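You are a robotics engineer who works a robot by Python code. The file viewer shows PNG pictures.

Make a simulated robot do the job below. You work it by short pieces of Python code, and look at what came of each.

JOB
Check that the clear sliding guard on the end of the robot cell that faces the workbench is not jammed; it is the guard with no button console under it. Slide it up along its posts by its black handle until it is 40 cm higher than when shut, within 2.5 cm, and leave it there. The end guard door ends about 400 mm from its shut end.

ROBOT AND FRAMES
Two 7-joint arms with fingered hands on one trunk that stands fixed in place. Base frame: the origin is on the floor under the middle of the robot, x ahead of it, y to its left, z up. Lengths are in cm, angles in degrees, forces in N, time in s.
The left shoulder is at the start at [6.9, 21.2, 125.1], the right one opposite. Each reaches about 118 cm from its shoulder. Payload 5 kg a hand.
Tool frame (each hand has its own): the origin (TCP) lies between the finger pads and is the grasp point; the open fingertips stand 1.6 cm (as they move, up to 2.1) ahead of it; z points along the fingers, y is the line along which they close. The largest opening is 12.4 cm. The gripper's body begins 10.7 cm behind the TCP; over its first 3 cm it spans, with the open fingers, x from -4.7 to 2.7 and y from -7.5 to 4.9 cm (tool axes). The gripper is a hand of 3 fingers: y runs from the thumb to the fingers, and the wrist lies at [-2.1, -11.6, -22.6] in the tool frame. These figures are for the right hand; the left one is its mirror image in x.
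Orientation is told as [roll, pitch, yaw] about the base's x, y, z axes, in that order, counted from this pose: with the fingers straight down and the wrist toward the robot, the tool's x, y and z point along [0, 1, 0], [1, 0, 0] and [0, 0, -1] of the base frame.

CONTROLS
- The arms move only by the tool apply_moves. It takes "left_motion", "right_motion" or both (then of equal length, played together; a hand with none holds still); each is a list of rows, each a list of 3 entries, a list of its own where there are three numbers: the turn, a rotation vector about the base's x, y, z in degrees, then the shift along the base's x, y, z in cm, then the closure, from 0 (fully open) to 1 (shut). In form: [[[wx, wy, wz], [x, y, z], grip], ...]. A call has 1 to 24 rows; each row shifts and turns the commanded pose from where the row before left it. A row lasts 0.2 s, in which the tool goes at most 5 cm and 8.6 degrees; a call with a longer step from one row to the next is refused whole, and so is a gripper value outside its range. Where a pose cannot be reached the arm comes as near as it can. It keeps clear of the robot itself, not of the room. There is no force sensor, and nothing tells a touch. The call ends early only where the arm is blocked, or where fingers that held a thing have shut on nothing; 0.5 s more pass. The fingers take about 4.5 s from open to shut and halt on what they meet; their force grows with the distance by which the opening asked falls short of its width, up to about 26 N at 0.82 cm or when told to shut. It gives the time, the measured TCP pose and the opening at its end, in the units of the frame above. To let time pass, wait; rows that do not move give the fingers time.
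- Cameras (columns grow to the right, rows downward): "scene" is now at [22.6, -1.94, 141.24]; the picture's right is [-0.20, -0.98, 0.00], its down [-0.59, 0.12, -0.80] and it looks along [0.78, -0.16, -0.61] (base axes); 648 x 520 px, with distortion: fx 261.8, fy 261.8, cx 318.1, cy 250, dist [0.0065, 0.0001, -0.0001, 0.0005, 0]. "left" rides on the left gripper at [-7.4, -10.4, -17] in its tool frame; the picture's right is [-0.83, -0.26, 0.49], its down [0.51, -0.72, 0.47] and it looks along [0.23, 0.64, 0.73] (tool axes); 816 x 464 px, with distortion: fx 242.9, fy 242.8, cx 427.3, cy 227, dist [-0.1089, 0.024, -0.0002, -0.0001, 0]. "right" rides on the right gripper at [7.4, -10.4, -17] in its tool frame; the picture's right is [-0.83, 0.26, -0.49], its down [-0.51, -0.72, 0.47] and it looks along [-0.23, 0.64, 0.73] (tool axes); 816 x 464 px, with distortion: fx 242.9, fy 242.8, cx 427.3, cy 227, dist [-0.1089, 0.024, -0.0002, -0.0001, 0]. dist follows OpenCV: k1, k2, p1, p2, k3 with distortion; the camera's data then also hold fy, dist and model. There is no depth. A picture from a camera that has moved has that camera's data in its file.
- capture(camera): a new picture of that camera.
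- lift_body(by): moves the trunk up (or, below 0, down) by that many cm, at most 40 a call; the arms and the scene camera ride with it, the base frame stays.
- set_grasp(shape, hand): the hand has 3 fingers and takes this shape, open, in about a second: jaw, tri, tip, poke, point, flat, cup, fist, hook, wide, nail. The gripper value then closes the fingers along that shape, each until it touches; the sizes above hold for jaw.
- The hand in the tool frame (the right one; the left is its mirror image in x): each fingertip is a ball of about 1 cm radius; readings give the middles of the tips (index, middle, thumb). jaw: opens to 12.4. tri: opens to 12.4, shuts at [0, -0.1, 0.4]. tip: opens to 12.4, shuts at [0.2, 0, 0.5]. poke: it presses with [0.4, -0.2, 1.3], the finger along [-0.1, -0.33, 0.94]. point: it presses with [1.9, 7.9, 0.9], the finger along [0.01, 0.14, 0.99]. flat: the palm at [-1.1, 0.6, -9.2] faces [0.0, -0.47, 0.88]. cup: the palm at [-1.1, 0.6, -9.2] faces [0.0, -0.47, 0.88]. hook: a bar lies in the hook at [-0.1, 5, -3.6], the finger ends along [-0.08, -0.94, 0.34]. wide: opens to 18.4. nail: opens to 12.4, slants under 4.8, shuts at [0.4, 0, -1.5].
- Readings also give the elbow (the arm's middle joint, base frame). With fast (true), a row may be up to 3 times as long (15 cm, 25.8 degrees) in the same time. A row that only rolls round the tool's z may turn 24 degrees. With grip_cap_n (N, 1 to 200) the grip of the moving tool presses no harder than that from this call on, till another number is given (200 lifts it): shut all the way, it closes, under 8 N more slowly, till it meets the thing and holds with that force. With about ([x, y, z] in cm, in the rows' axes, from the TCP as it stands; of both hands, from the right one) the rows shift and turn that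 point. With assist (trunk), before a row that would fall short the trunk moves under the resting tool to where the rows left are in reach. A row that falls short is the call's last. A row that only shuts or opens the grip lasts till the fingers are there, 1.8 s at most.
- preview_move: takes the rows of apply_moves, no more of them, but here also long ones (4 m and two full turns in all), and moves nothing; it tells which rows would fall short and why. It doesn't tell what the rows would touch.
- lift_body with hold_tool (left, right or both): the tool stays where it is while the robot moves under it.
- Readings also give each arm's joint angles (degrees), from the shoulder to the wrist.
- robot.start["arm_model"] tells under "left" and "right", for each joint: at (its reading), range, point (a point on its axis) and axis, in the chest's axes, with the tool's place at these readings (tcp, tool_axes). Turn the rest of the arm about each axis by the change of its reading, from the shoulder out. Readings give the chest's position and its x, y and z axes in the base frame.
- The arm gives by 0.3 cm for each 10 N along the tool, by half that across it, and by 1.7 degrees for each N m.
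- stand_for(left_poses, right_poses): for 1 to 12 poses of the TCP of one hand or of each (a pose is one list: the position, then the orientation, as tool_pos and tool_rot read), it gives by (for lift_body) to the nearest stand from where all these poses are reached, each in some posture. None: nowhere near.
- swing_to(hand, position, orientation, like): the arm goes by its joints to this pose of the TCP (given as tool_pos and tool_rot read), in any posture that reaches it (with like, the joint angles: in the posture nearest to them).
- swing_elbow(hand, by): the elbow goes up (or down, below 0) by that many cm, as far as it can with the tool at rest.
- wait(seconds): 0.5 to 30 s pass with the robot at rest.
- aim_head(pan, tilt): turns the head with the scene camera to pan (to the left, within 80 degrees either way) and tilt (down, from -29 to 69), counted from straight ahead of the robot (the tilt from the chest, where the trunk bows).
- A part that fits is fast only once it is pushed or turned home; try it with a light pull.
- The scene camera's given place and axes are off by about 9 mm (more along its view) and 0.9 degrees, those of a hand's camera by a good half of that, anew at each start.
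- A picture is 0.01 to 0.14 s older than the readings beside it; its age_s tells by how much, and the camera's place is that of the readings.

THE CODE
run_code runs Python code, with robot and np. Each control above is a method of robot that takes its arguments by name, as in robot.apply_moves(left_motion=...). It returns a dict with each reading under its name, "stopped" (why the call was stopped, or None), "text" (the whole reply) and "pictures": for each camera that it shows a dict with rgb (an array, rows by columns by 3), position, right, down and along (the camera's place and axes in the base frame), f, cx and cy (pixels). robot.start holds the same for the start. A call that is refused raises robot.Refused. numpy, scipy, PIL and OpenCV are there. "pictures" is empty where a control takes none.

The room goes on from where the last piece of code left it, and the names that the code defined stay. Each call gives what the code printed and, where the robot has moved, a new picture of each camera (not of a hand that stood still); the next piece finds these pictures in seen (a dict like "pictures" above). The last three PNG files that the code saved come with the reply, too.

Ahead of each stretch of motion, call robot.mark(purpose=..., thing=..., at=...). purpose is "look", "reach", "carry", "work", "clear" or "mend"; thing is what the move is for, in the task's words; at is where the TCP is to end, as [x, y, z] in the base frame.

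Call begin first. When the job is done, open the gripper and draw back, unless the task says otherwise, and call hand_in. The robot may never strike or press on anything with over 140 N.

Request:
begin()

```text
The code runs in /workdir/runs/start0.
clock: 0.0
left_tool_pos: [51.19, 31.57, 151.12]
left_tool_rot: [0.0, 0.0, 0.1]
left_opening: 12.38
left_shape: jaw
left_fingertips: [[-0.93, 7.27, 0.37], [1.66, 7.09, 0.5], [-0.05, -7.23, 0.17]]
left_joint angles: [30.7, 126.7, 38.7, 108.4, 119.0, -81.0, 38.0]
left_elbow: [7.13, 58.09, 155.65]
right_tool_pos: [50.57, -4.97, 154.33]
right_tool_rot: [0.0, 0.1, 0.1]
right_opening: 12.37
right_shape: jaw
right_fingertips: [[0.96, 7.07, 0.41], [-1.58, 7.24, 0.53], [0.0, -7.21, 0.21]]
right_joint angles: [154.8, 32.6, -64.5, 103.8, -81.8, 115.2, -106.7]
right_elbow: [38.42, -44.19, 152.6]
trunk travel left (down, up): [-44.5, 11.9]
chest position: [5.08, 0.02, 125.91]
chest axes: [[0.8976, 0.0004, -0.4409], [-0.0004, 1.0, 0.0], [0.4409, 0.0002, 0.8976]]
head pan, tilt: [-11.6, 37.3]
at 0 s; pictures: scene, right, left
```

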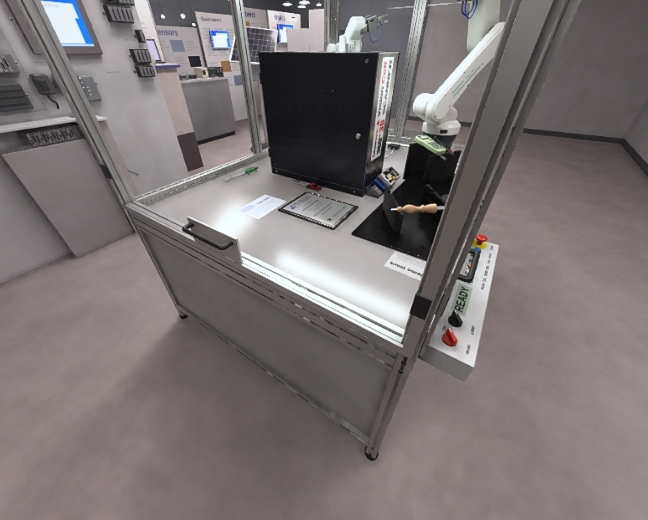

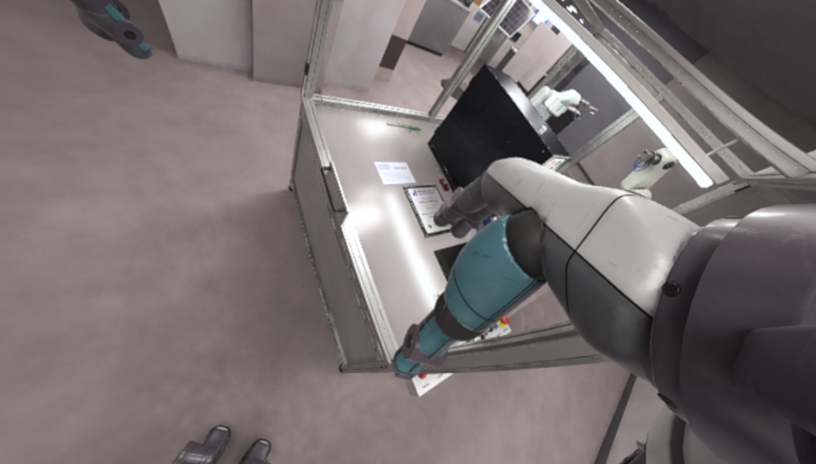

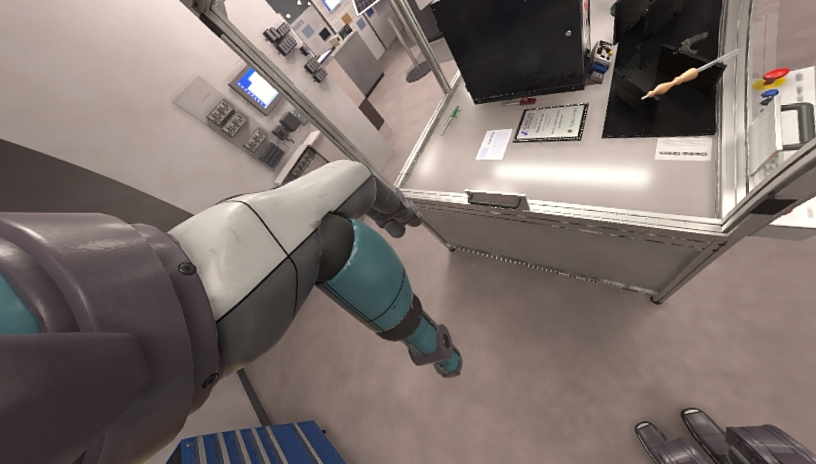

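```python
import cv2, json
from PIL import Image
S=robot.start
print(S.keys())
for k,p in S['pictures'].items():
    print(k,{a:(b if a!='rgb' else b.shape) for a,b in p.items()})
print(S['arm_model'])
def crop(p,x0,y0,x1,y1,s,name):
    im=Image.fromarray(p['rgb'][y0:y1,x0:x1]).resize(((x1-x0)*s,(y1-y0)*s),Image.BICUBIC); im.save(name)
P0=S['pictures']
crop(P0['scene'],170,200,260,280,10,'a.png')
crop(P0['right'],300,145,380,235,10,'b.png')
crop(P0['left'],450,170,550,230,10,'c.png')
```

```text
dict_keys(['stopped', 'text', 'clock', 'left_tool_pos', 'left_tool_rot', 'left_opening', 'left_shape', 'left_fingertips', 'left_joint angles', 'left_elbow', 'right_tool_pos', 'right_tool_rot', 'right_opening', 'right_shape', 'right_fingertips', 'right_joint angles', 'right_elbow', 'trunk travel left (down, up)', 'chest position', 'chest axes', 'head pan, tilt', 'pictures', 'arm_model'])
scene {'position': array([ 22.6 ,  -1.94, 141.24]), 'right': array([-0.2007, -0.9797,  0.    ]), 'down': array([-0.5934,  0.1216, -0.7957]), 'along': array([ 0.7795, -0.1597, -0.6057]), 'f': 261.8, 'cx': 318.1, 'cy': 250.0, 'fy': 261.8, 'dist': array([ 0.0065,  0.0001, -0.0001,  0.0005,  0.    ]), 'model': 'radial', 'age_s': 0.101, 'rgb': (520, 648, 3)}
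right {'position': array([ 40.26,   2.55, 171.19]), 'right': array([ 0.2608, -0.8305,  0.4922]), 'down': array([-0.7221, -0.5063, -0.4715]), 'along': array([ 0.6408, -0.2325, -0.7317]), 'f': 242.9, 'cx': 427.3, 'cy': 227.0, 'fy': 242.8, 'dist': array([-1.089e-01,  2.400e-02, -2.000e-04, -1.000e-04,  0.000e+00]), 'model': 'radial', 'age_s': 0.084, 'rgb': (464, 816, 3)}
left {'position': array([ 40.87,  24.15, 168.11]), 'right': array([-0.2628, -0.8298, -0.4922]), 'down': array([-0.7218,  0.5076, -0.4704]), 'along': array([ 0.6402,  0.2317, -0.7325]), 'f': 242.9, 'cx': 427.3, 'cy': 227.0, 'fy': 242.8, 'dist': array([-1.089e-01,  2.400e-02, -2.000e-04, -1.000e-04,  0.000e+00]), 'model': 'radial', 'age_s': 0.075, 'rgb': (464, 816, 3)}
{'left': {'at': [30.66, 126.74, 38.71, 108.36, 119.04, -81.05, 37.98], 'range': [[-66.0, 170.0], [-23.0, 147.0], [-147.0, 147.0], [2.0, 144.0], [-164.0, 164.0], [-115.0, 115.0], [-172.0, 172.0]], 'point': [[2.0, 12.79, 0.0], [2.0, 21.17, 0.0], [-2.38, 32.67, 7.38], [-11.1, 58.17, 27.59], [-4.74, 51.89, 39.11], [10.0, 33.65, 57.87], [14.9, 33.65, 55.39]], 'axis': [[0.0, -1.0, 0.0], [0.8602, 0.0, 0.5099], [0.305, -0.8014, -0.5146], [0.8568, 0.4668, -0.2191], [-0.4907, 0.6074, -0.6247], [-0.2773, -0.7886, -0.5489], [-0.8923, -0.0004, 0.4514]], 'slides': [False, False, False, False, False, False, False], 'tcp': [30.33, 31.52, 42.74], 'tool_axes': [[-0.0006, 1.0, -0.0003], [0.8975, 0.0007, 0.441], [0.441, 0.0, -0.8975]]}, 'right': {'at': [154.76, 32.61, -64.5, 103.82, -81.81, 115.16, -106.67], 'range': [[-66.0, 170.0], [-23.0, 147.0], [-147.0, 147.0], [2.0, 144.0], [-164.0, 164.0], [-115.0, 115.0], [-172.0, 172.0]], 'point': [[2.0, -12.8, 0.0], [2.0, -21.17, 0.0], [7.15, -28.91, 10.93], [18.53, -44.22, 38.69], [15.92, -33.2, 47.86], [8.03, -7.16, 60.58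], [12.94, -7.16, 58.1]], 'axis': [[0.0, -1.0, 0.0], [0.9045, 0.0, -0.4264], [0.3592, -0.5389, 0.7619], [-0.9154, -0.3626, 0.1751], [-0.2625, 0.8671, 0.4234], [-0.4327, 0.2865, -0.8548], [0.8923, 0.0003, -0.4515]], 'slides': [False, False, False, False, False, False, False], 'tcp': [28.37, -5.02, 45.44], 'tool_axes': [[-0.0005, 1.0, -0.0002], [0.8976, 0.0005, 0.4409], [0.4409, 0.0, -0.8976]]}}
at 0 s; pictures: a.png, b.png, c.png
```

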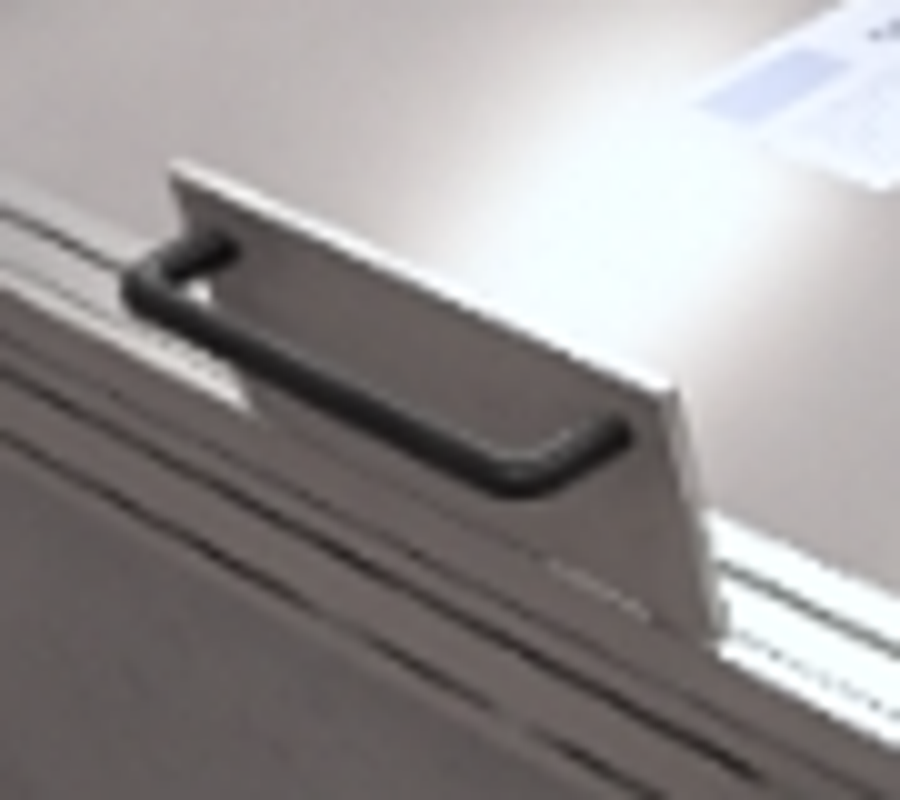

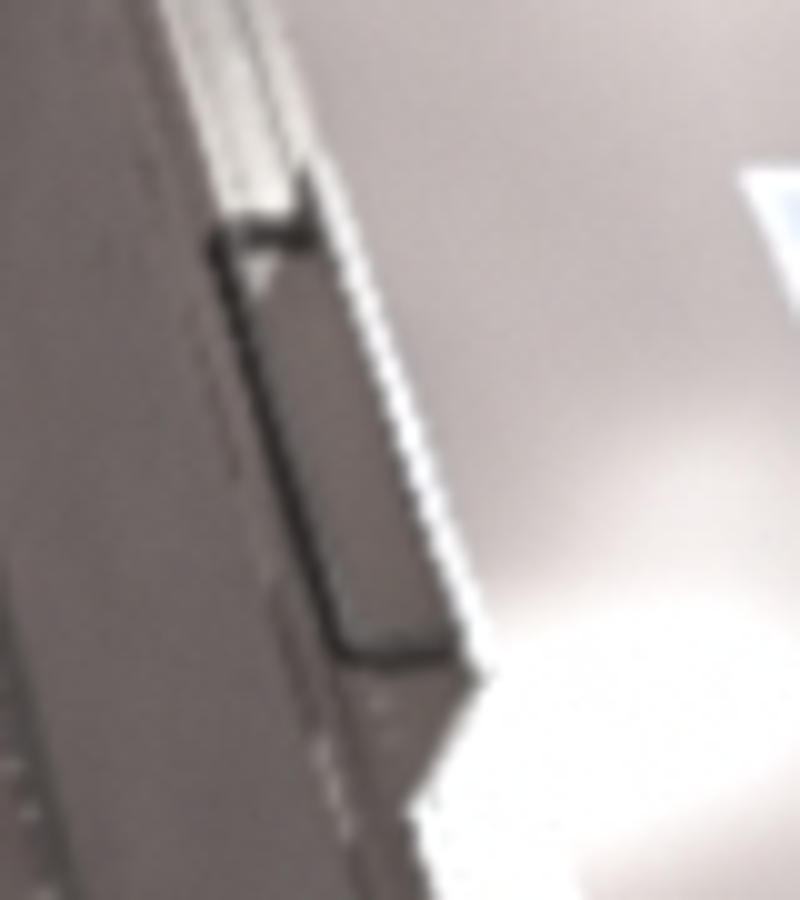

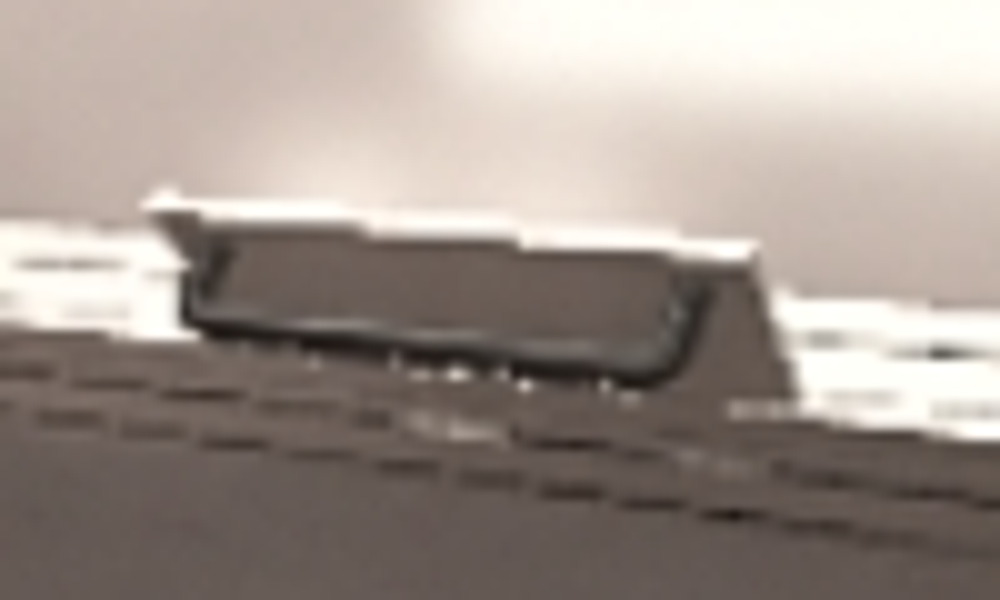

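```python
def ray(p,uv):
    K=np.array([[p['f'],0,p['cx']],[0,p['fy'],p['cy']],[0,0,1]])
    n=cv2.undistortPointsIter(np.array([[uv]],float),K,np.array(p['dist']),None,None,(3,100,1e-9))[0,0]
    d=n[0]*p['right']+n[1]*p['down']+p['along']
    return np.array(p['position']),d/np.linalg.norm(d)
def proj(p,X):
    X=np.atleast_2d(X).astype(float)-p['position']
    c=np.stack([X@p['right'],X@p['down'],X@p['along']],1)
    K=np.array([[p['f'],0,p['cx']],[0,p['fy'],p['cy']],[0,0,1]])
    return cv2.projectPoints(c,np.zeros(3),np.zeros(3),K,np.array(p['dist']))[0][:,0]
def tri(obs):
    A=np.zeros((3,3));b=np.zeros(3);rs=[ray(p,uv) for p,uv in obs]
    for o,d in rs:
        M=np.eye(3)-np.outer(d,d);A+=M;b+=M@o
    X=np.linalg.solve(A,b)
    return X,[round(float(np.linalg.norm(np.cross(X-o,d))),2) for o,d in rs]
def cp(x0,y0,s,u,v): return (x0+(u+.5)/s-.5,y0+(v+.5)/s-.5)
sc,R,L=P0['scene'],P0['right'],P0['left']
pts={'cornerL':((138,288),(218,240),(190,315)),
'cornerR':((517,482),(345,658),(665,370)),
'footL':((225,245),(312,233),(222,255)),
'footR':((622,430),(455,648),(695,290)),
'plateTL':((172,170),(300,168),(150,207)),
'plateTR':((672,393),(480,680),(755,258)),
'plateBR':((715,645),(410,810),(800,405))}
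W={}
for k,(a,b,c) in pts.items():
    o=[(sc,cp(170,200,10,*a)),(R,cp(300,145,10,*b)),(L,cp(450,170,10,*c))]
    X,e=tri(o);W[k]=X
    print(k,X.round(1),e, tri(o[1:])[0].round(1), tri(o[:2])[0].round(1), tri(o[::2])[0].round(1))
print('footR',tri([(sc,(372,455)),(R,(342,368)),(L,(656,300))]))
print('footL',tri([(sc,(183,316)),(R,(291,189)),(L,(451,249))]))
crop(sc,0,0,648,520,2,'a.png');crop(R,0,0,816,464,2,'b.png');crop(L,0,0,816,464,2,'c.png')
```

```text
cornerL [106.5  27.7  92.8] [0.39, 0.37, 0.42] [106.9  27.6  92.4] [105.9  27.6  93. ] [106.8  27.9  92.7]
cornerR [92.4 14.  92.8] [0.44, 0.35, 0.44] [92.7 13.8 92.5] [91.9 14.  93. ] [92.7 14.2 92.7]
footL [109.2  25.3  92.5] [0.44, 0.43, 0.01] [110.6  25.4  91. ] [109.2  25.4  92.5] [108.7  25.5  92.8]
footR [95.7 11.2 91.9] [0.43, 0.42, 0.17] [96.7 10.9 90.5] [95.3 11.1 92.1] [95.6 11.4 92.1]
plateTL [110.4  26.8  95. ] [0.32, 0.6, 0.6] [111.1  26.7  94.3] [109.1  26.4  95.7] [111.3  27.   94.7]
plateTR [93.5  9.3 94.5] [0.17, 0.35, 0.33] [93.8  9.2 94. ] [92.7  9.2 95. ] [93.9  9.4 94.4]
plateBR [93.3  9.6 84.6] [0.35, 0.44, 0.57] [93.3  9.4 84.7] [92.4  9.5 85.1] [93.9  9.7 84.3]
footR (array([ 55.74067415, -32.82762613,  -4.80120068]), [0.78, 0.99, 0.7])
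footL (array([152.63560638,  64.34717001,  -1.51943696]), [0.3, 1.12, 1.13])
at 0 s; pictures: a.png, b.png, c.png
```

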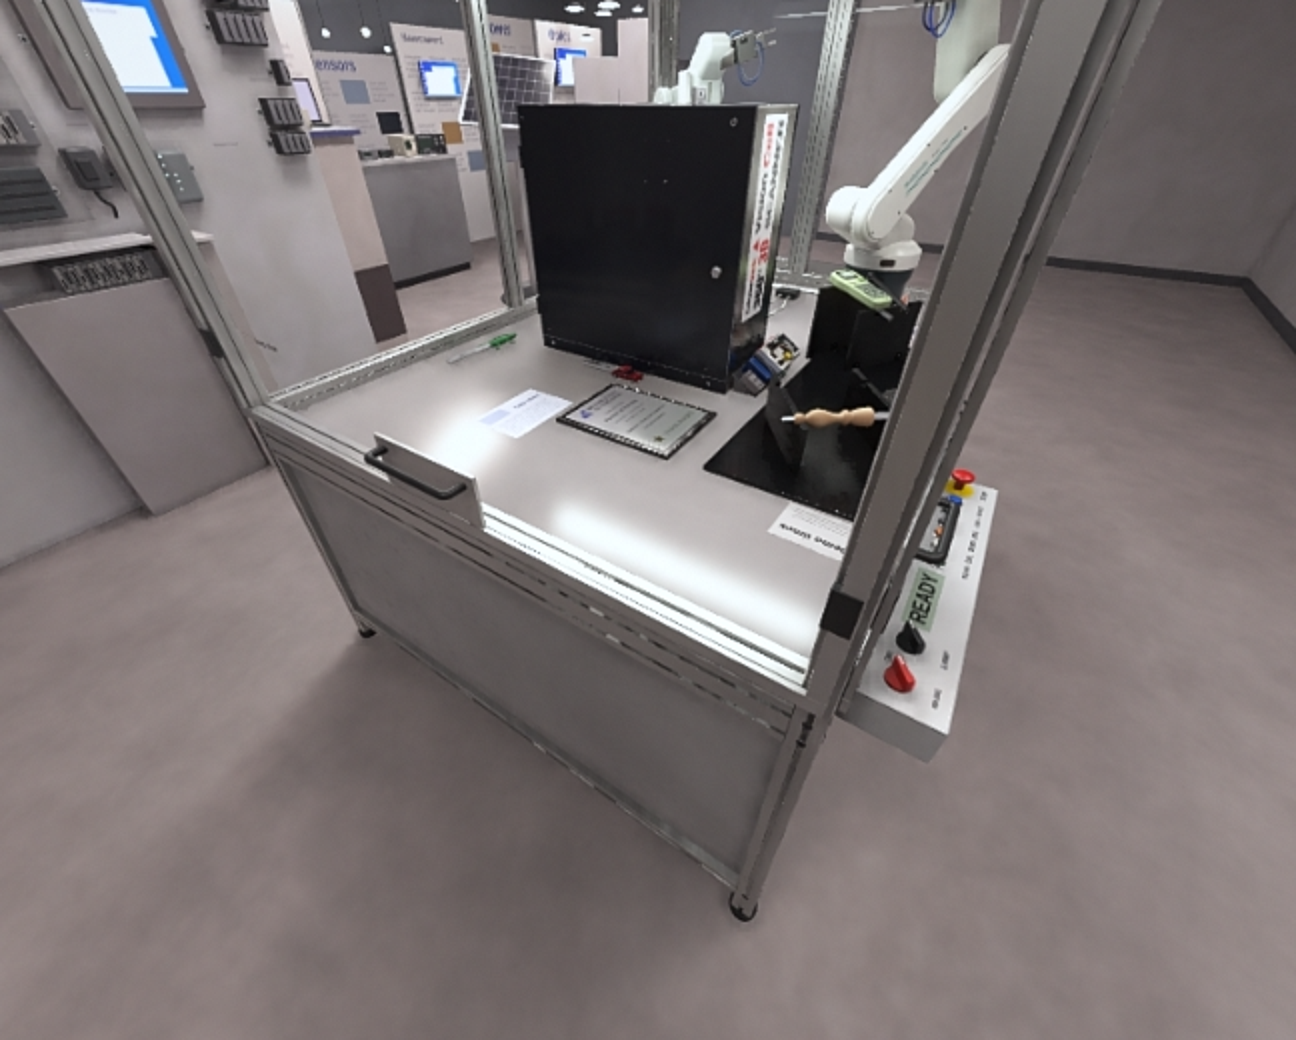

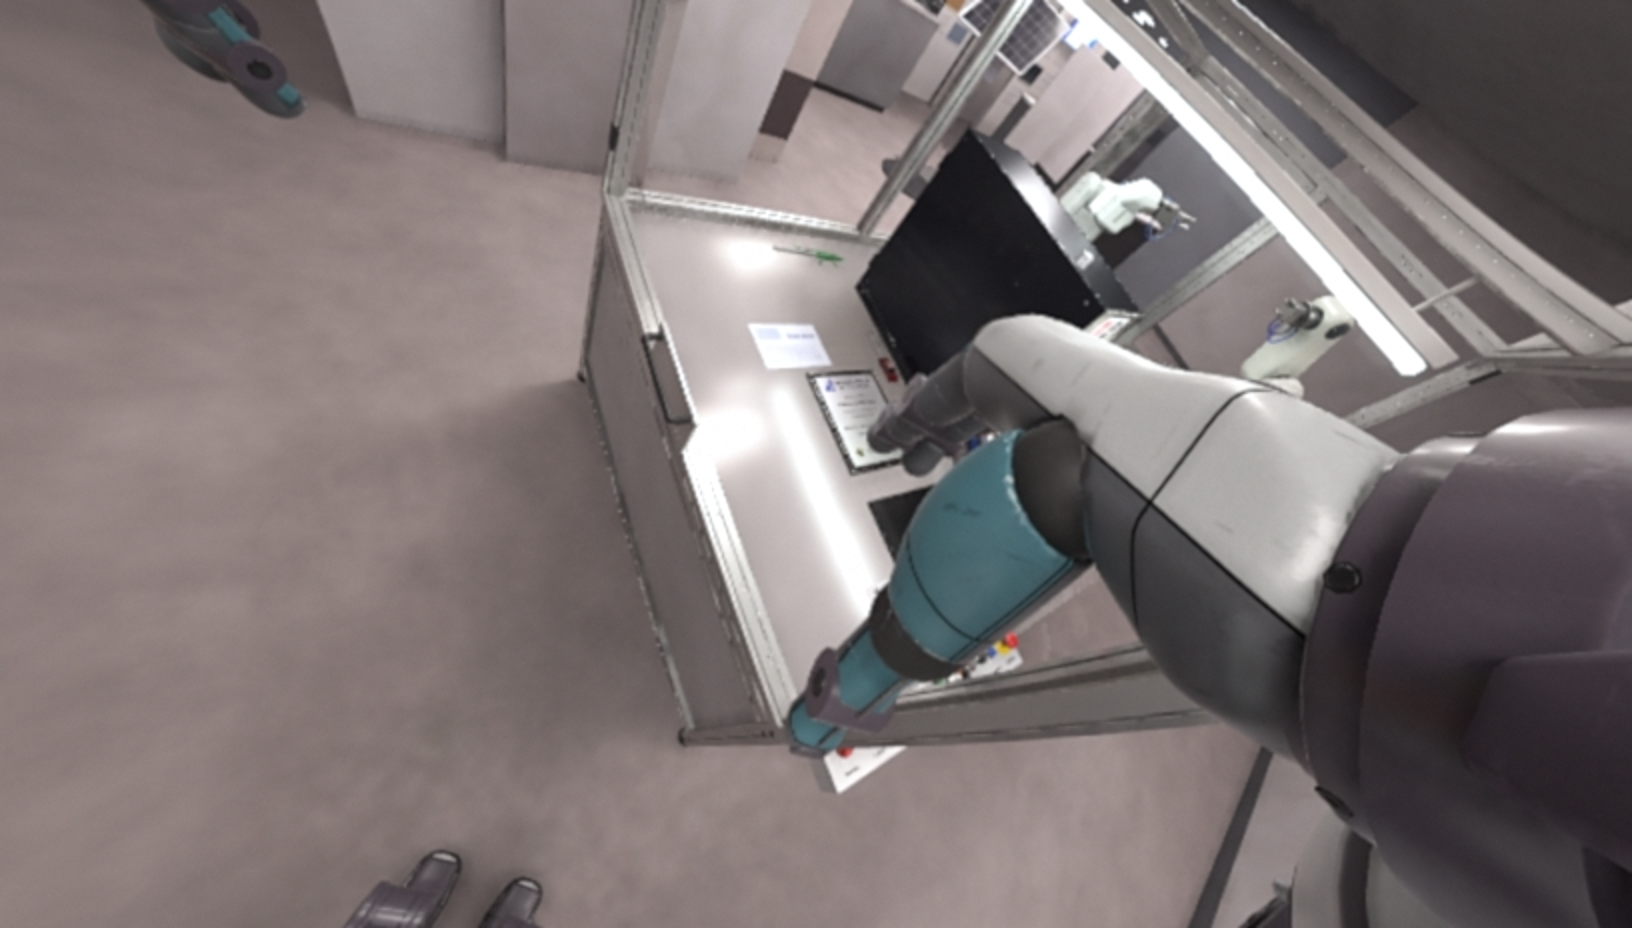

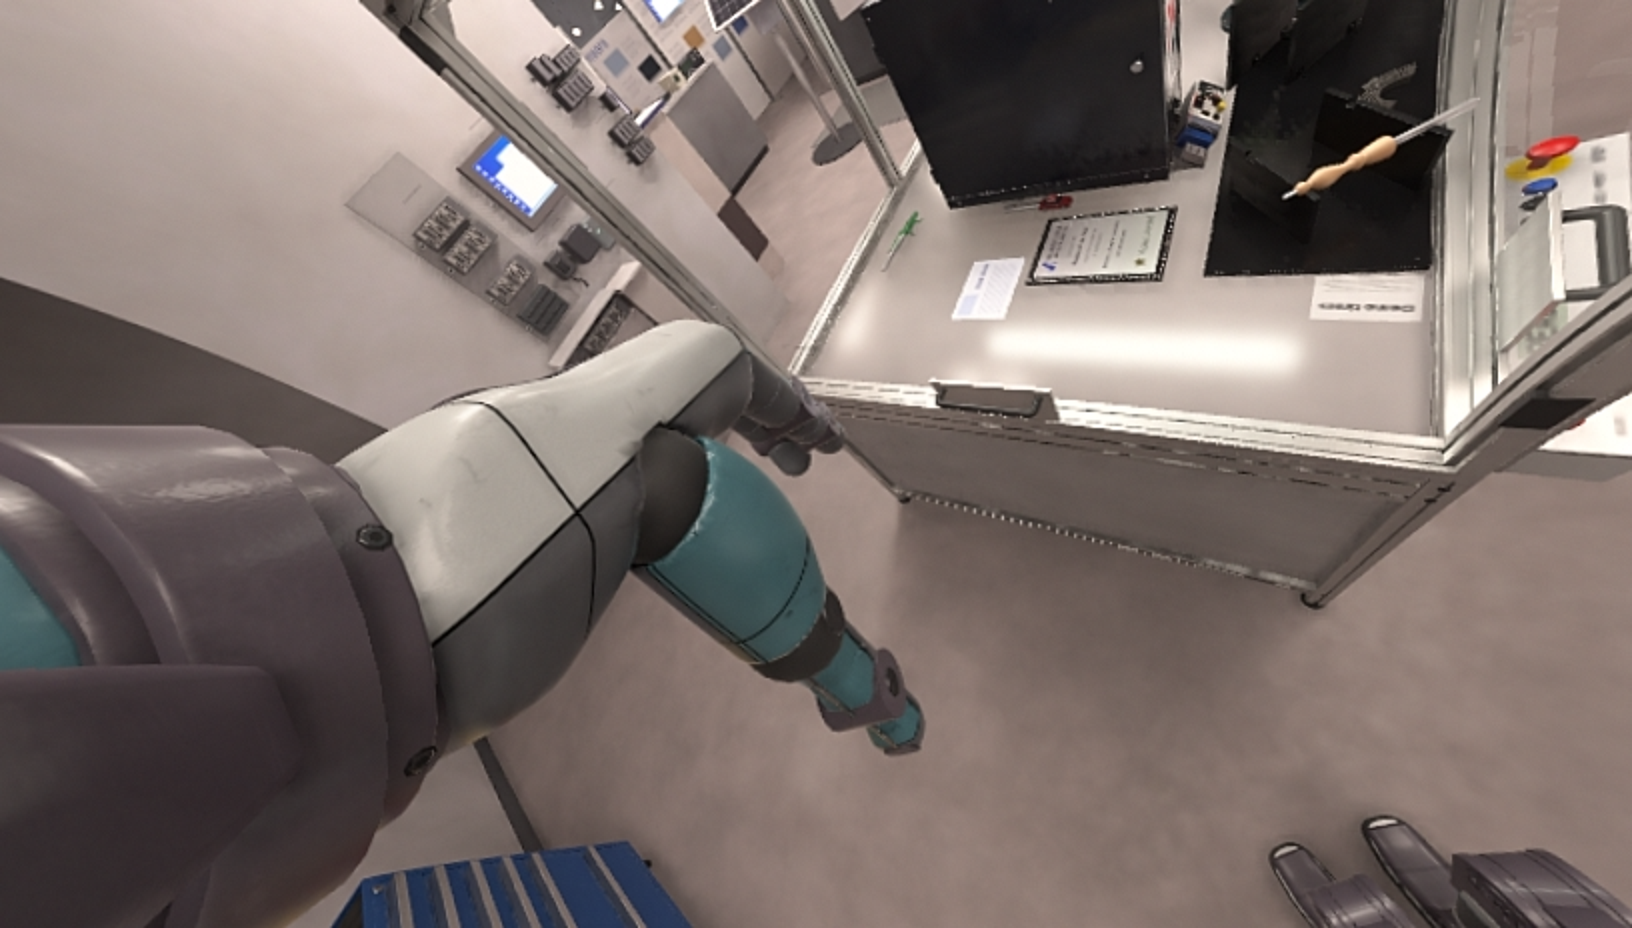

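```python
from scipy.spatial.transform import Rotation as Rot
R0=np.array([[0,1,0],[1,0,0],[0,0,-1.]]).T
def Rm(rpy): return Rot.from_euler('xyz',rpy,degrees=True).as_matrix()@R0
def rpy(Rr): return Rot.from_matrix(Rr@R0.T).as_euler('xyz',degrees=True)
def rv(Ra,Rb): return Rot.from_matrix(Rb@Ra.T).as_rotvec(degrees=True)
H=np.array([99.5,20.9,92.8]); n=np.array([1,-1,0])/2**.5; t=np.array([1,1,0])/2**.5; up=np.array([0,0,1.])
p0=np.array(S['left_tool_pos']);Ra=Rm(S['left_tool_rot'])
for pit in (-90,-80,-70,-60):
  for flip in (0,1):
    Rg=Rm([0,pit,-45])
    if flip: Rg=Rg@np.diag([-1,-1,1.])
    pre=H-12*Rg[:,2]
    rows=[[rv(Ra,Rg).tolist(),(pre-p0).tolist(),0.4],[[0,0,0],(H-pre).tolist(),.4],[[0,0,0],[0,0,40],1]]
    r=robot.preview_move(left_motion=rows)
    print(pit,flip,r['text'])
for uv in [(325,432),(316,422),(182,440)]:
    o,d=ray(L,uv);print([ (o+d*(z-o[2])/d[2]).round(0) for z in (0,80)])
crop(sc,370,250,510,400,6,'a.png');crop(sc,70,130,170,250,8,'b.png');crop(L,680,60,816,280,5,'c.png')
```

```text
-90 0 left hand would fall short: row 1, 2, 3 (row 1: joint 1, 7 at its end (1 is at the shoulder); short by 22.4 cm and 31.0 degrees; another posture of the arm reaches the last pose; with assist the robot looks for a place from which the rows are in reach)
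left fingertips at the last pose, as now bent (base frame): [[99.1, 19.9, 139.8], [101.0, 21.6, 139.8], [99.6, 20.7, 125.5]]
-90 1 every row is in reach
left fingertips at the last pose, as now bent (base frame): [[100.4, 21.2, 125.6], [98.7, 19.4, 125.6], [99.6, 20.7, 139.9]]
-80 0 left hand would fall short: row 1, 2, 3 (row 1: joint 1, 7 at its end (1 is at the shoulder); short by 20.8 cm and 28.0 degrees; another posture of the arm reaches the last pose; with assist the robot looks for a place from which the rows are in reach)
left fingertips at the last pose, as now bent (base frame): [[100.0, 19.1, 139.6], [101.8, 20.8, 139.6], [98.8, 21.6, 125.6]]
-80 1 every row is in reach
left fingertips at the last pose, as now bent (base frame): [[99.5, 22.1, 125.6], [97.8, 20.3, 125.6], [100.5, 19.8, 139.7]]
-70 0 left hand would fall short: row 1, 2, 3 (row 1: joint 1 at its end (1 is at the shoulder); short by 21.2 cm and 25.0 degrees; another posture of the arm reaches the last pose; with assist the robot looks for a place from which the rows are in reach)
left fingertips at the last pose, as now bent (base frame): [[100.8, 18.2, 139.2], [102.7, 19.9, 139.2], [97.9, 22.5, 125.9]]
-70 1 every row is in reach
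left fingertips at the last pose, as now bent (base frame): [[98.7, 22.9, 125.9], [97.0, 21.1, 125.8], [101.4, 19.0, 139.4]]
-60 0 every row is in reach
left fingertips at the last pose, as now bent (base frame): [[101.6, 17.5, 138.6], [103.4, 19.2, 138.6], [97.1, 23.3, 126.4]]
-60 1 left hand would fall short: row 3 (row 3: joint 2 at its end (1 is at the shoulder); short by 8.4 cm and 0.0 degrees; another posture of the arm reaches the last pose; with assist the robot looks for a place from which the rows are in reach)
left fingertips at the last pose, as now bent (base frame): [[97.9, 23.8, 126.3], [96.2, 21.9, 126.3], [102.2, 18.2, 138.8]]
[array([ 57., 218.,   0.]), array([ 49., 126.,  80.])]
[array([ 67., 229.,   0.]), array([ 54., 131.,  80.])]
[array([ 99., 472.,   0.]), array([ 71., 259.,  80.])]
at 0 s; pictures: scene, a.png, b.png, c.png
```

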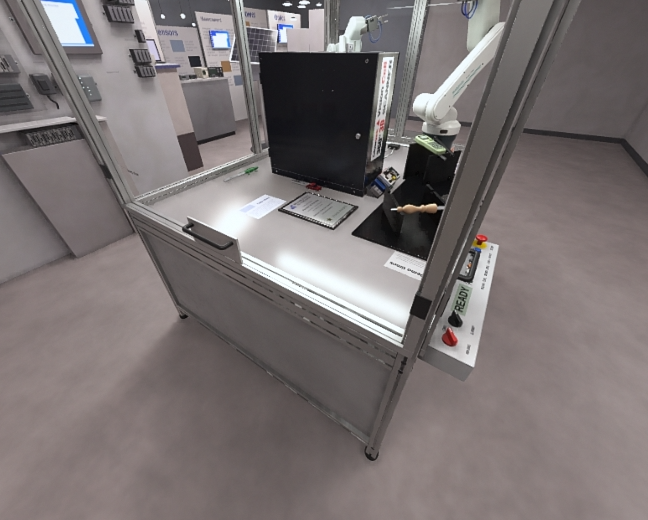

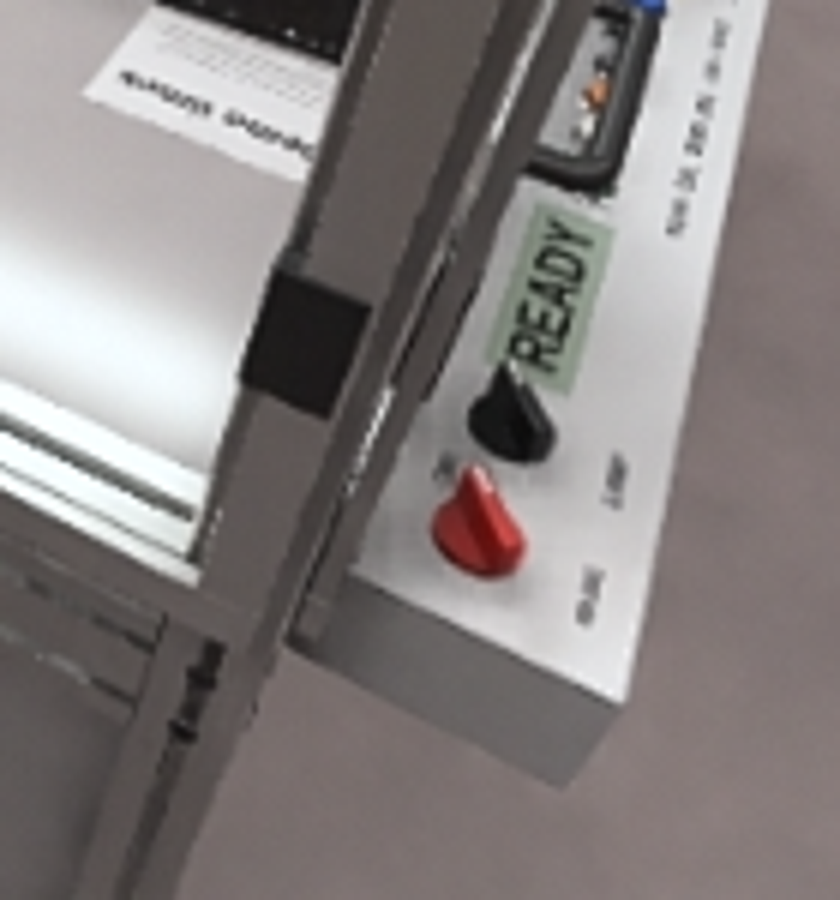

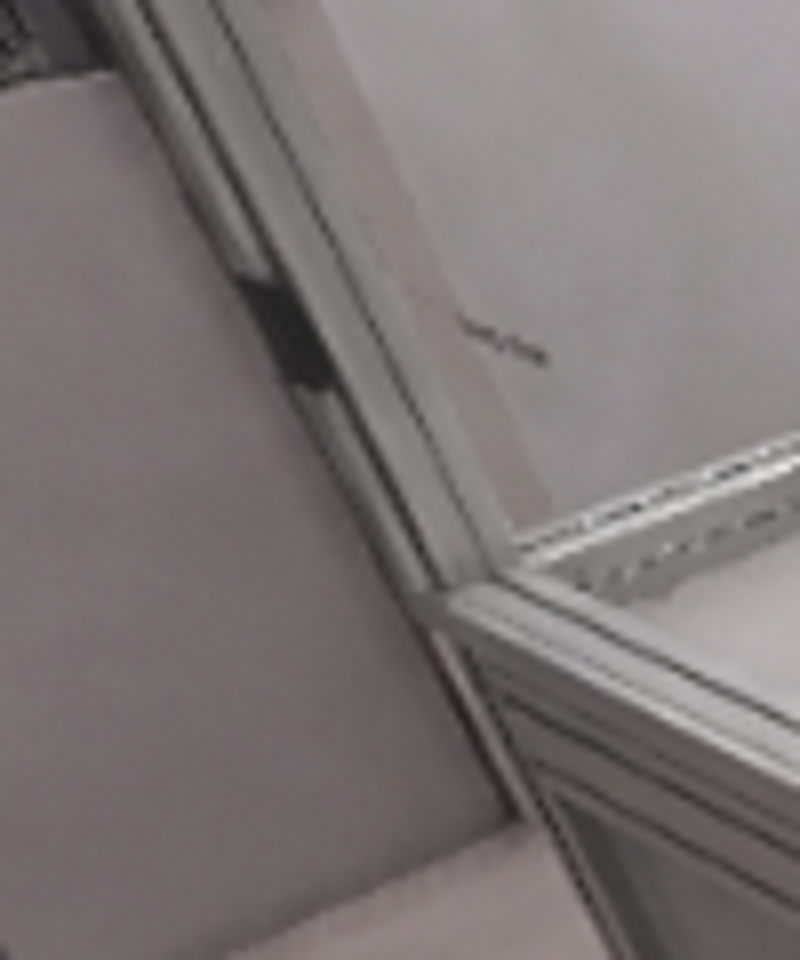

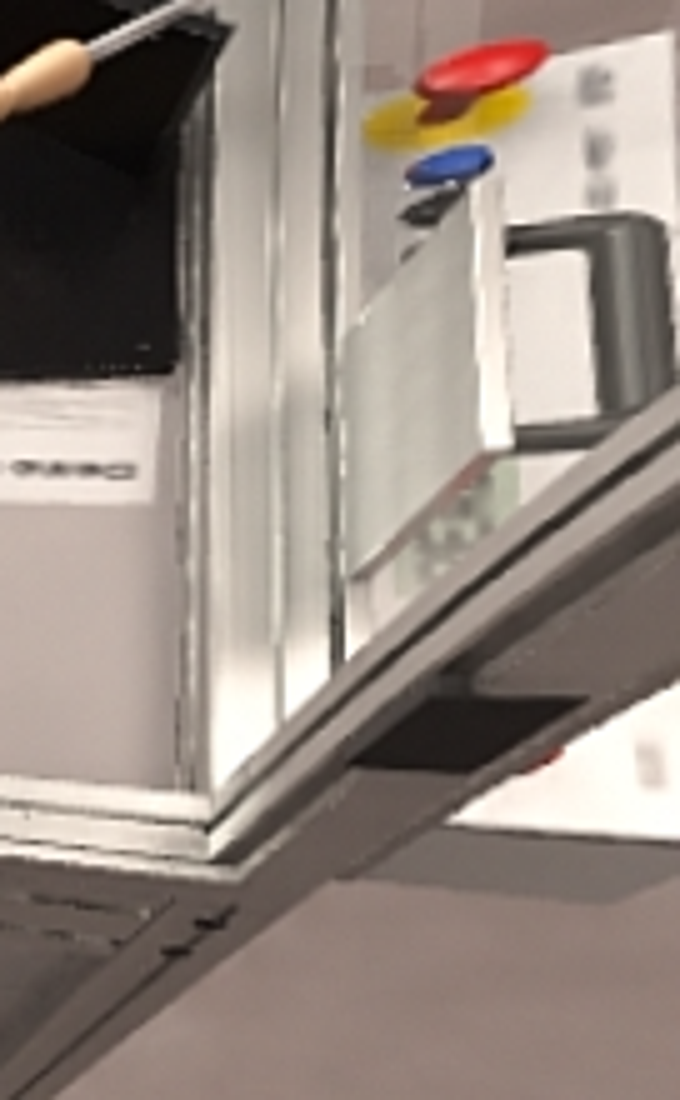

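```python
print({k:v for k,v in r.items() if k!='pictures'})
AM=S['arm_model']['left'];CA=np.array(S['chest axes']).T;CP=np.array(S['chest position'])
q0=np.array(AM['at']);rng=np.array(AM['range'])
def fk(q):
    Rr=np.eye(3);tt=np.zeros(3);ps=[];ax=[]
    for i in range(7):
        a=np.array(AM['axis'][i]);a=a/np.linalg.norm(a);p=np.array(AM['point'][i])
        ps.append(CP+CA@(Rr@p+tt));ax.append(CA@Rr@a)
        Ri=Rot.from_rotvec(a*np.radians(q[i]-q0[i])).as_matrix()
        tt=tt+Rr@(p-Ri@p);Rr=Rr@Ri
    return CP+CA@(Rr@np.array(AM['tcp'])+tt),CA@Rr@np.array(AM['tool_axes']).T,np.array(ps),np.array(ax)
def ik(q,p,Rg,it=30):
    q=q.copy()
    for _ in range(it):
        P,Rr,ps,ax=fk(q)
        e=np.r_[(p-P)/30,np.radians(rv(Rr,Rg))]
        if np.linalg.norm(e)<1e-4:break
        J=np.vstack([np.cross(ax,P-ps).T/30,ax.T])
        q=np.clip(q+np.degrees(J.T@np.linalg.solve(J@J.T+1e-3*np.eye(6),e)),rng[:,0],rng[:,1])
    return q,np.linalg.norm(e)
np.set_printoptions(suppress=True,linewidth=200)
print(fk(q0)[0],fk(q0)[2])
def sim(Rg,w=None):
    pre=H-12*Rg[:,2]; w=rv(Ra,Rg) if w is None else w
    print('rot',w.round(0),np.linalg.norm(w))
    q=q0.copy()
    path=[(p0+(pre-p0)*s,Rot.from_rotvec(w*s,degrees=True).as_matrix()@Ra) for s in np.linspace(0,1,25)[1:]]
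    path+=[(pre+(H-pre)*s,Rg) for s in np.linspace(0,1,5)[1:]]+[(H+up*40*s,Rg) for s in np.linspace(0,1,9)[1:]]
    for i,(p,Rr) in enumerate(path):
        q,e=ik(q,p,Rr);ps=fk(q)[2]
        if i%4==3:print(p.round(0),q.round(0),round(e,3),'elbow',ps[3].round(0),'wrist',ps[5].round(0))
sim(Rm([0,-90,-45])@np.diag([-1,-1,1.]))
sim(Rm([0,-60,-45]))
sim(Rm([0,-80,-45]))
```

```text
{'stopped': None, 'text': 'left hand would fall short: row 3 (row 3: joint 2 at its end (1 is at the shoulder); short by 8.4 cm and 0.0 degrees; another posture of the arm reaches the last pose; with assist the robot looks for a place from which the rows are in reach)\nleft fingertips at the last pose, as now bent (base frame): [[97.9, 23.8, 126.3], [96.2, 21.9, 126.3], [102.2, 18.2, 138.8]]', 'left hand would fall short': 'row 3 (row 3: joint 2 at its end (1 is at the shoulder); short by 8.4 cm and 0.0 degrees; another posture of the arm reaches the last pose; with assist the robot looks for a place from which the rows are in reach)', 'left fingertips at the last pose, as now bent (base frame)': [[97.9, 23.8, 126.3], [96.2, 21.9, 126.3], [102.2, 18.2, 138.8]]}
[ 51.135666  31.56068  150.900927] [[  6.870084  12.8108   125.0282  ]
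 [  6.866732  21.1908   125.0282  ]
 [  6.184486  32.690524 133.58363 ]
 [  7.257803  58.191078 155.568774]
 [ 18.048219  51.915926 163.105002]
 [ 39.557423  33.685574 173.445112]
 [ 42.862231  33.687038 169.058654]]
rot [-101.   42.  101.] 148.53243197819702
[ 58.  31. 141.] [ 24. 125.  32. 110. 119. -72.  58.] 0.0 elbow [ 11.  59. 154.] wrist [ 48.  37. 164.]
[ 64.  31. 132.] [ 14. 123.  27. 110. 121. -61.  76.] 0.0 elbow [ 16.  60. 151.] wrist [ 55.  40. 153.]
[ 71.  30. 122.] [  2. 123.  25. 107. 125. -48.  90.] 0.0 elbow [ 21.  61. 148.] wrist [ 61.  43. 142.]
[ 78.  30. 112.] [-14. 123.  27. 102. 134. -34. 100.] 0.0 elbow [ 27.  60. 144.] wrist [ 66.  45. 129.]
[ 84.  30. 103.] [-34. 124.  36.  94. 147. -23. 104.] 0.0 elbow [ 33.  60. 137.] wrist [ 70.  45. 117.]
[91. 29. 93.] [-57. 127.  52.  84. 163. -16. 106.] 0.0 elbow [ 38.  58. 127.] wrist [ 74.  44. 104.]
[100.  21.  93.] [-60. 140.  55.  71. 164. -17. 110.] 0.0 elbow [ 46.  49. 125.] wrist [ 82.  35. 104.]
[100.  21. 113.] [-38. 141.  44.  77. 164. -23. 124.] 0.0 elbow [ 43.  49. 139.] wrist [ 82.  35. 124.]
[100.  21. 133.] [-24. 145.  40.  71. 164. -37. 133.] 0.0 elbow [ 40.  47. 149.] wrist [ 82.  35. 144.]
rot [-23. -57. -41.] 73.77538241773586
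[ 58.  31. 142.] [ 26. 118.  36. 117. 107. -64.  39.] 0.0 elbow [ 10.  62. 150.] wrist [ 43.  36. 163.]
[ 65.  30. 134.] [ 17. 112.  32. 121.  93. -45.  39.] 0.0 elbow [ 13.  65. 144.] wrist [ 48.  39. 151.]
[ 72.  30. 125.] [  4. 109.  30. 120.  77. -23.  41.] 0.0 elbow [ 16.  66. 140.] wrist [ 53.  41. 138.]
[ 78.  29. 116.] [-29. 107.  50. 112.  47.  -5.  56.] 0.0 elbow [ 22.  66. 133.] wrist [ 60.  44. 126.]
[ 85.  29. 108.] [-66. 112.  78.  97.  50.  14.  40.] 0.003 elbow [ 28.  64. 123.] wrist [ 67.  46. 113.]
[92. 28. 99.] [-66. 128.  60.  74.  61.  45.  32.] 0.002 elbow [ 38.  57. 122.] wrist [ 76.  48. 100.]
[100.  21.  93.] [-66. 147.  44.  56.  79.  55.  30.] 0.027 elbow [ 48.  45. 121.] wrist [83. 40. 95.]
[100.  21. 113.] [-47. 141.  42.  70.  77.  44.  35.] 0.0 elbow [ 44.  50. 134.] wrist [ 83.  40. 114.]
[100.  21. 133.] [-30. 142.  38.  71.  72.  37.  51.] 0.0 elbow [ 41.  49. 144.] wrist [ 83.  40. 134.]
rot [-31. -76. -37.] 89.94003822944788
[ 58.  31. 142.] [ 27. 116.  35. 120. 104. -62.  42.] 0.0 elbow [  9.  63. 148.] wrist [ 42.  37. 161.]
[ 65.  31. 132.] [ 20. 106.  29. 126.  82. -42.  46.] 0.0 elbow [ 12.  67. 139.] wrist [ 46.  40. 147.]
[ 71.  30. 123.] [ -1. 101.  31. 124.  47. -18.  64.] 0.0 elbow [ 15.  68. 133.] wrist [ 51.  43. 132.]
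[ 78.  30. 114.] [-66. 102.  83. 113. -66. -10. 160.] 0.0 elbow [ 20.  67. 124.] wrist [ 58.  45. 117.]
[ 84.  30. 104.] [-46. 123.  35.  94. -91. -55. 172.] 0.361 elbow [ 34.  60. 131.] wrist [ 66.  47. 102.]
[91. 29. 95.] [-66. 141.  35.  63. -89. -83. 172.] 0.549 elbow [ 45.  50. 121.] wrist [76. 48. 89.]
[100.  21.  93.] [-66. 147.  41.  50. -86. -77. 172.] 0.849 elbow [ 48.  45. 121.] wrist [85. 45. 96.]
[100.  21. 113.] [-55. 143.  44.  66. -90. -65. 172.] 0.59 elbow [ 46.  48. 129.] wrist [ 84.  40. 106.]
[100.  21. 133.] [-38. 140.  42.  72. -90. -54. 172.] 0.707 elbow [ 42.  50. 140.] wrist [ 83.  40. 126.]
at 0 s; pictures: none, as the robot has not moved
```

```python
def prof(N,a=3,b=None):
    b=a if b is None else b
    w=np.array([min(1,(i+1)/(a+1),(N-i)/(b+1)) for i in range(N)]);return w/w.sum()
def mkrows(dp,w,g0,g1,N,a=3,b=None):
    f=prof(N,a,b);c=np.cumsum(f)
    return [[(np.array(w)*x).tolist(),(np.array(dp)*x).tolist(),float(min(1,max(0,g0+(g1-g0)*y)))] for x,y in zip(f,c)]
for pit in (-95,-90,-85):
  Rg=Rm([0,pit,-45])@np.diag([-1,-1,1.]);pre=H-11*n
  for ex in (1,3,5):
    rows=[[rv(Ra,Rg).tolist(),(pre-p0).tolist(),0.5],[[0,0,0],(H+ex*n-pre).tolist(),.5],[[0,0,0],[0,0,43],1],[[0,0,0],(-15*n).tolist(),.5]]
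    print(pit,ex,robot.preview_move(left_motion=rows)['text'].split('\n')[0])
Rg=Rm([0,-90,-45])@np.diag([-1,-1,1.]);pre=H-11*n
rows1=mkrows(pre-p0,rv(Ra,Rg),0,.5,23)
print(max(np.linalg.norm(r[0]) for r in rows1),max(np.linalg.norm(r[1]) for r in rows1))
print(robot.preview_move(left_motion=rows1)['text'])
```

```text
-95 1 every row is in reach
-95 3 every row is in reach
-95 5 every row is in reach
-90 1 every row is in reach
-90 3 every row is in reach
-90 5 every row is in reach
-85 1 every row is in reach
-85 3 every row is in reach
-85 5 every row is in reach
7.426621598909851 3.5540167152827182
every row is in reach
left fingertips at the last pose, as now bent (base frame): [[92.7, 29.1, 85.5], [91.0, 27.2, 85.5], [91.9, 28.5, 99.8]]
at 0 s; pictures: scene
```

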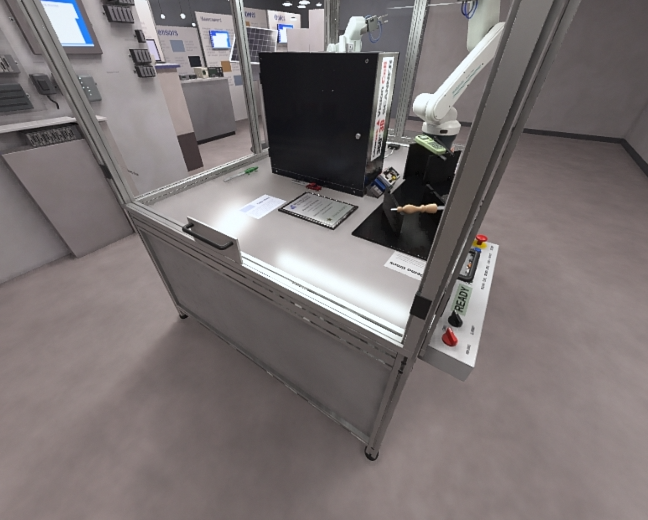

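```python
robot.mark(purpose="reach",thing="black handle of the end guard",at=pre.round(1).tolist())
r1=robot.apply_moves(left_motion=rows1)
print(r1['text'])
```

```text
clock: 5.1
left_tool_pos: [91.96, 28.71, 92.71]
left_tool_rot: [99.8, 89.7, -125.3]
left_opening: 6.19
left_shape: jaw
left_fingertips: [[-0.82, 3.94, 0.44], [1.42, 4.1, 0.48], [0.01, -4.2, 0.4]]
left_joint angles: [-60.7, 126.7, 58.6, 82.3, 152.1, -17.4, 114.5]
left_elbow: [37.93, 57.76, 124.9]
right_tool_pos: [50.59, -4.96, 154.32]
right_tool_rot: [0.0, 0.1, 0.1]
right_opening: 12.37
right_shape: jaw
right_fingertips: [[0.96, 7.07, 0.41], [-1.58, 7.24, 0.53], [0.0, -7.21, 0.21]]
right_joint angles: [154.8, 32.5, -64.4, 103.7, -81.8, 115.2, -106.7]
right_elbow: [39.0, -44.33, 152.55]
left joints allow a turn about the tool's z of: [130.0, -20.0]
trunk travel left (down, up): [-44.5, 11.9]
chest position: [5.18, -0.03, 125.9]
chest axes: [[0.897, 0.0, -0.442], [0.0, 1.0, -0.0001], [0.442, 0.0001, 0.897]]
head pan, tilt: [-11.6, 37.3]
at 5 s; pictures: scene, left
```

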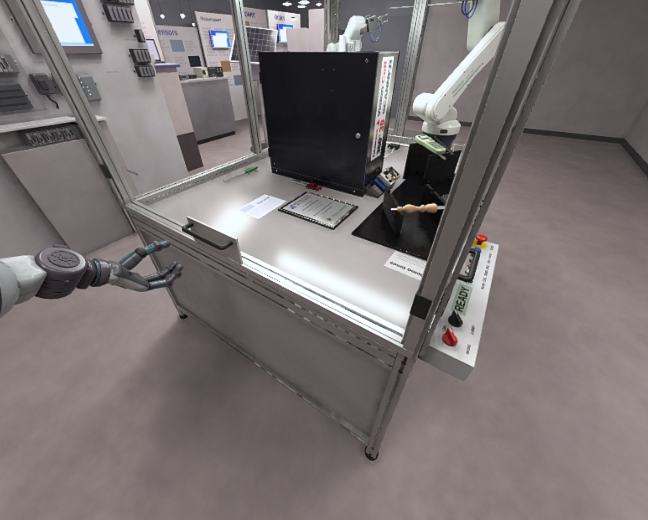

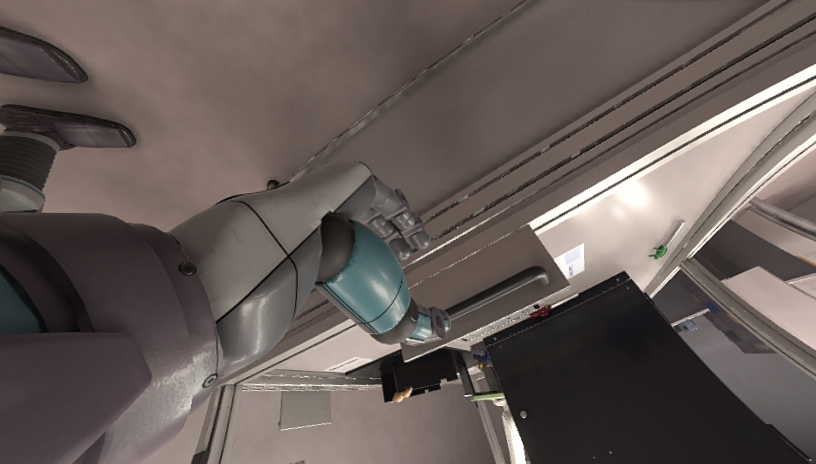

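```python
P1=dict(seen);L1=P1['left'];sc1=P1['scene']
print({a:b for a,b in L1.items() if a!='rgb'})
for k in W:print(k,proj(L1,W[k]).round(1))
Rt=Rm(r1['left_tool_rot']);pt=np.array(r1['left_tool_pos']);tips=pt+np.array(r1['left_fingertips'])@Rt.T
print(Rt.round(3),tips,proj(sc1,tips),(proj(sc1,tips)-[130,200]+.5)*8)
crop(L1,390,210,590,370,6,'a.png');crop(sc1,130,200,260,300,8,'b.png')
```

```text
{'position': array([ 85.01,  46.12, 103.07]), 'right': array([0.9353, 0.2411, 0.2587]), 'down': array([-0.0219, -0.6907,  0.7228]), 'along': array([ 0.353 , -0.6818, -0.6407]), 'f': 242.9, 'cx': 427.3, 'cy': 227.0, 'fy': 242.8, 'dist': array([-0.1089,  0.024 , -0.0002, -0.0001,  0.    ]), 'model': 'radial', 'age_s': 0.087}
cornerL [[542.3 269.1]]
cornerR [[400.8 337.9]]
footL [[546.  276.6]]
footR [[418.3 335.4]]
plateTL [[571.7 286.1]]
plateTR [[405.1 360.4]]
plateBR [[391.9 298. ]]
[[-0.708 -0.003  0.706]
 [-0.706 -0.004 -0.708]
 [ 0.005 -1.     0.001]] [[92.83949532 28.96030029 88.7662153 ]
 [91.28058238 27.35015542 88.61781056]
 [92.24797354 28.43755394 96.91035051]] [[175.34434158 262.1564835 ]
 [179.96739902 265.04116564]
 [167.53941038 241.6959447 ]] [[366.75473261 501.251868  ]
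 [403.73919219 524.32932515]
 [304.31528306 337.56755759]]
at 5 s; pictures: a.png, b.png
```

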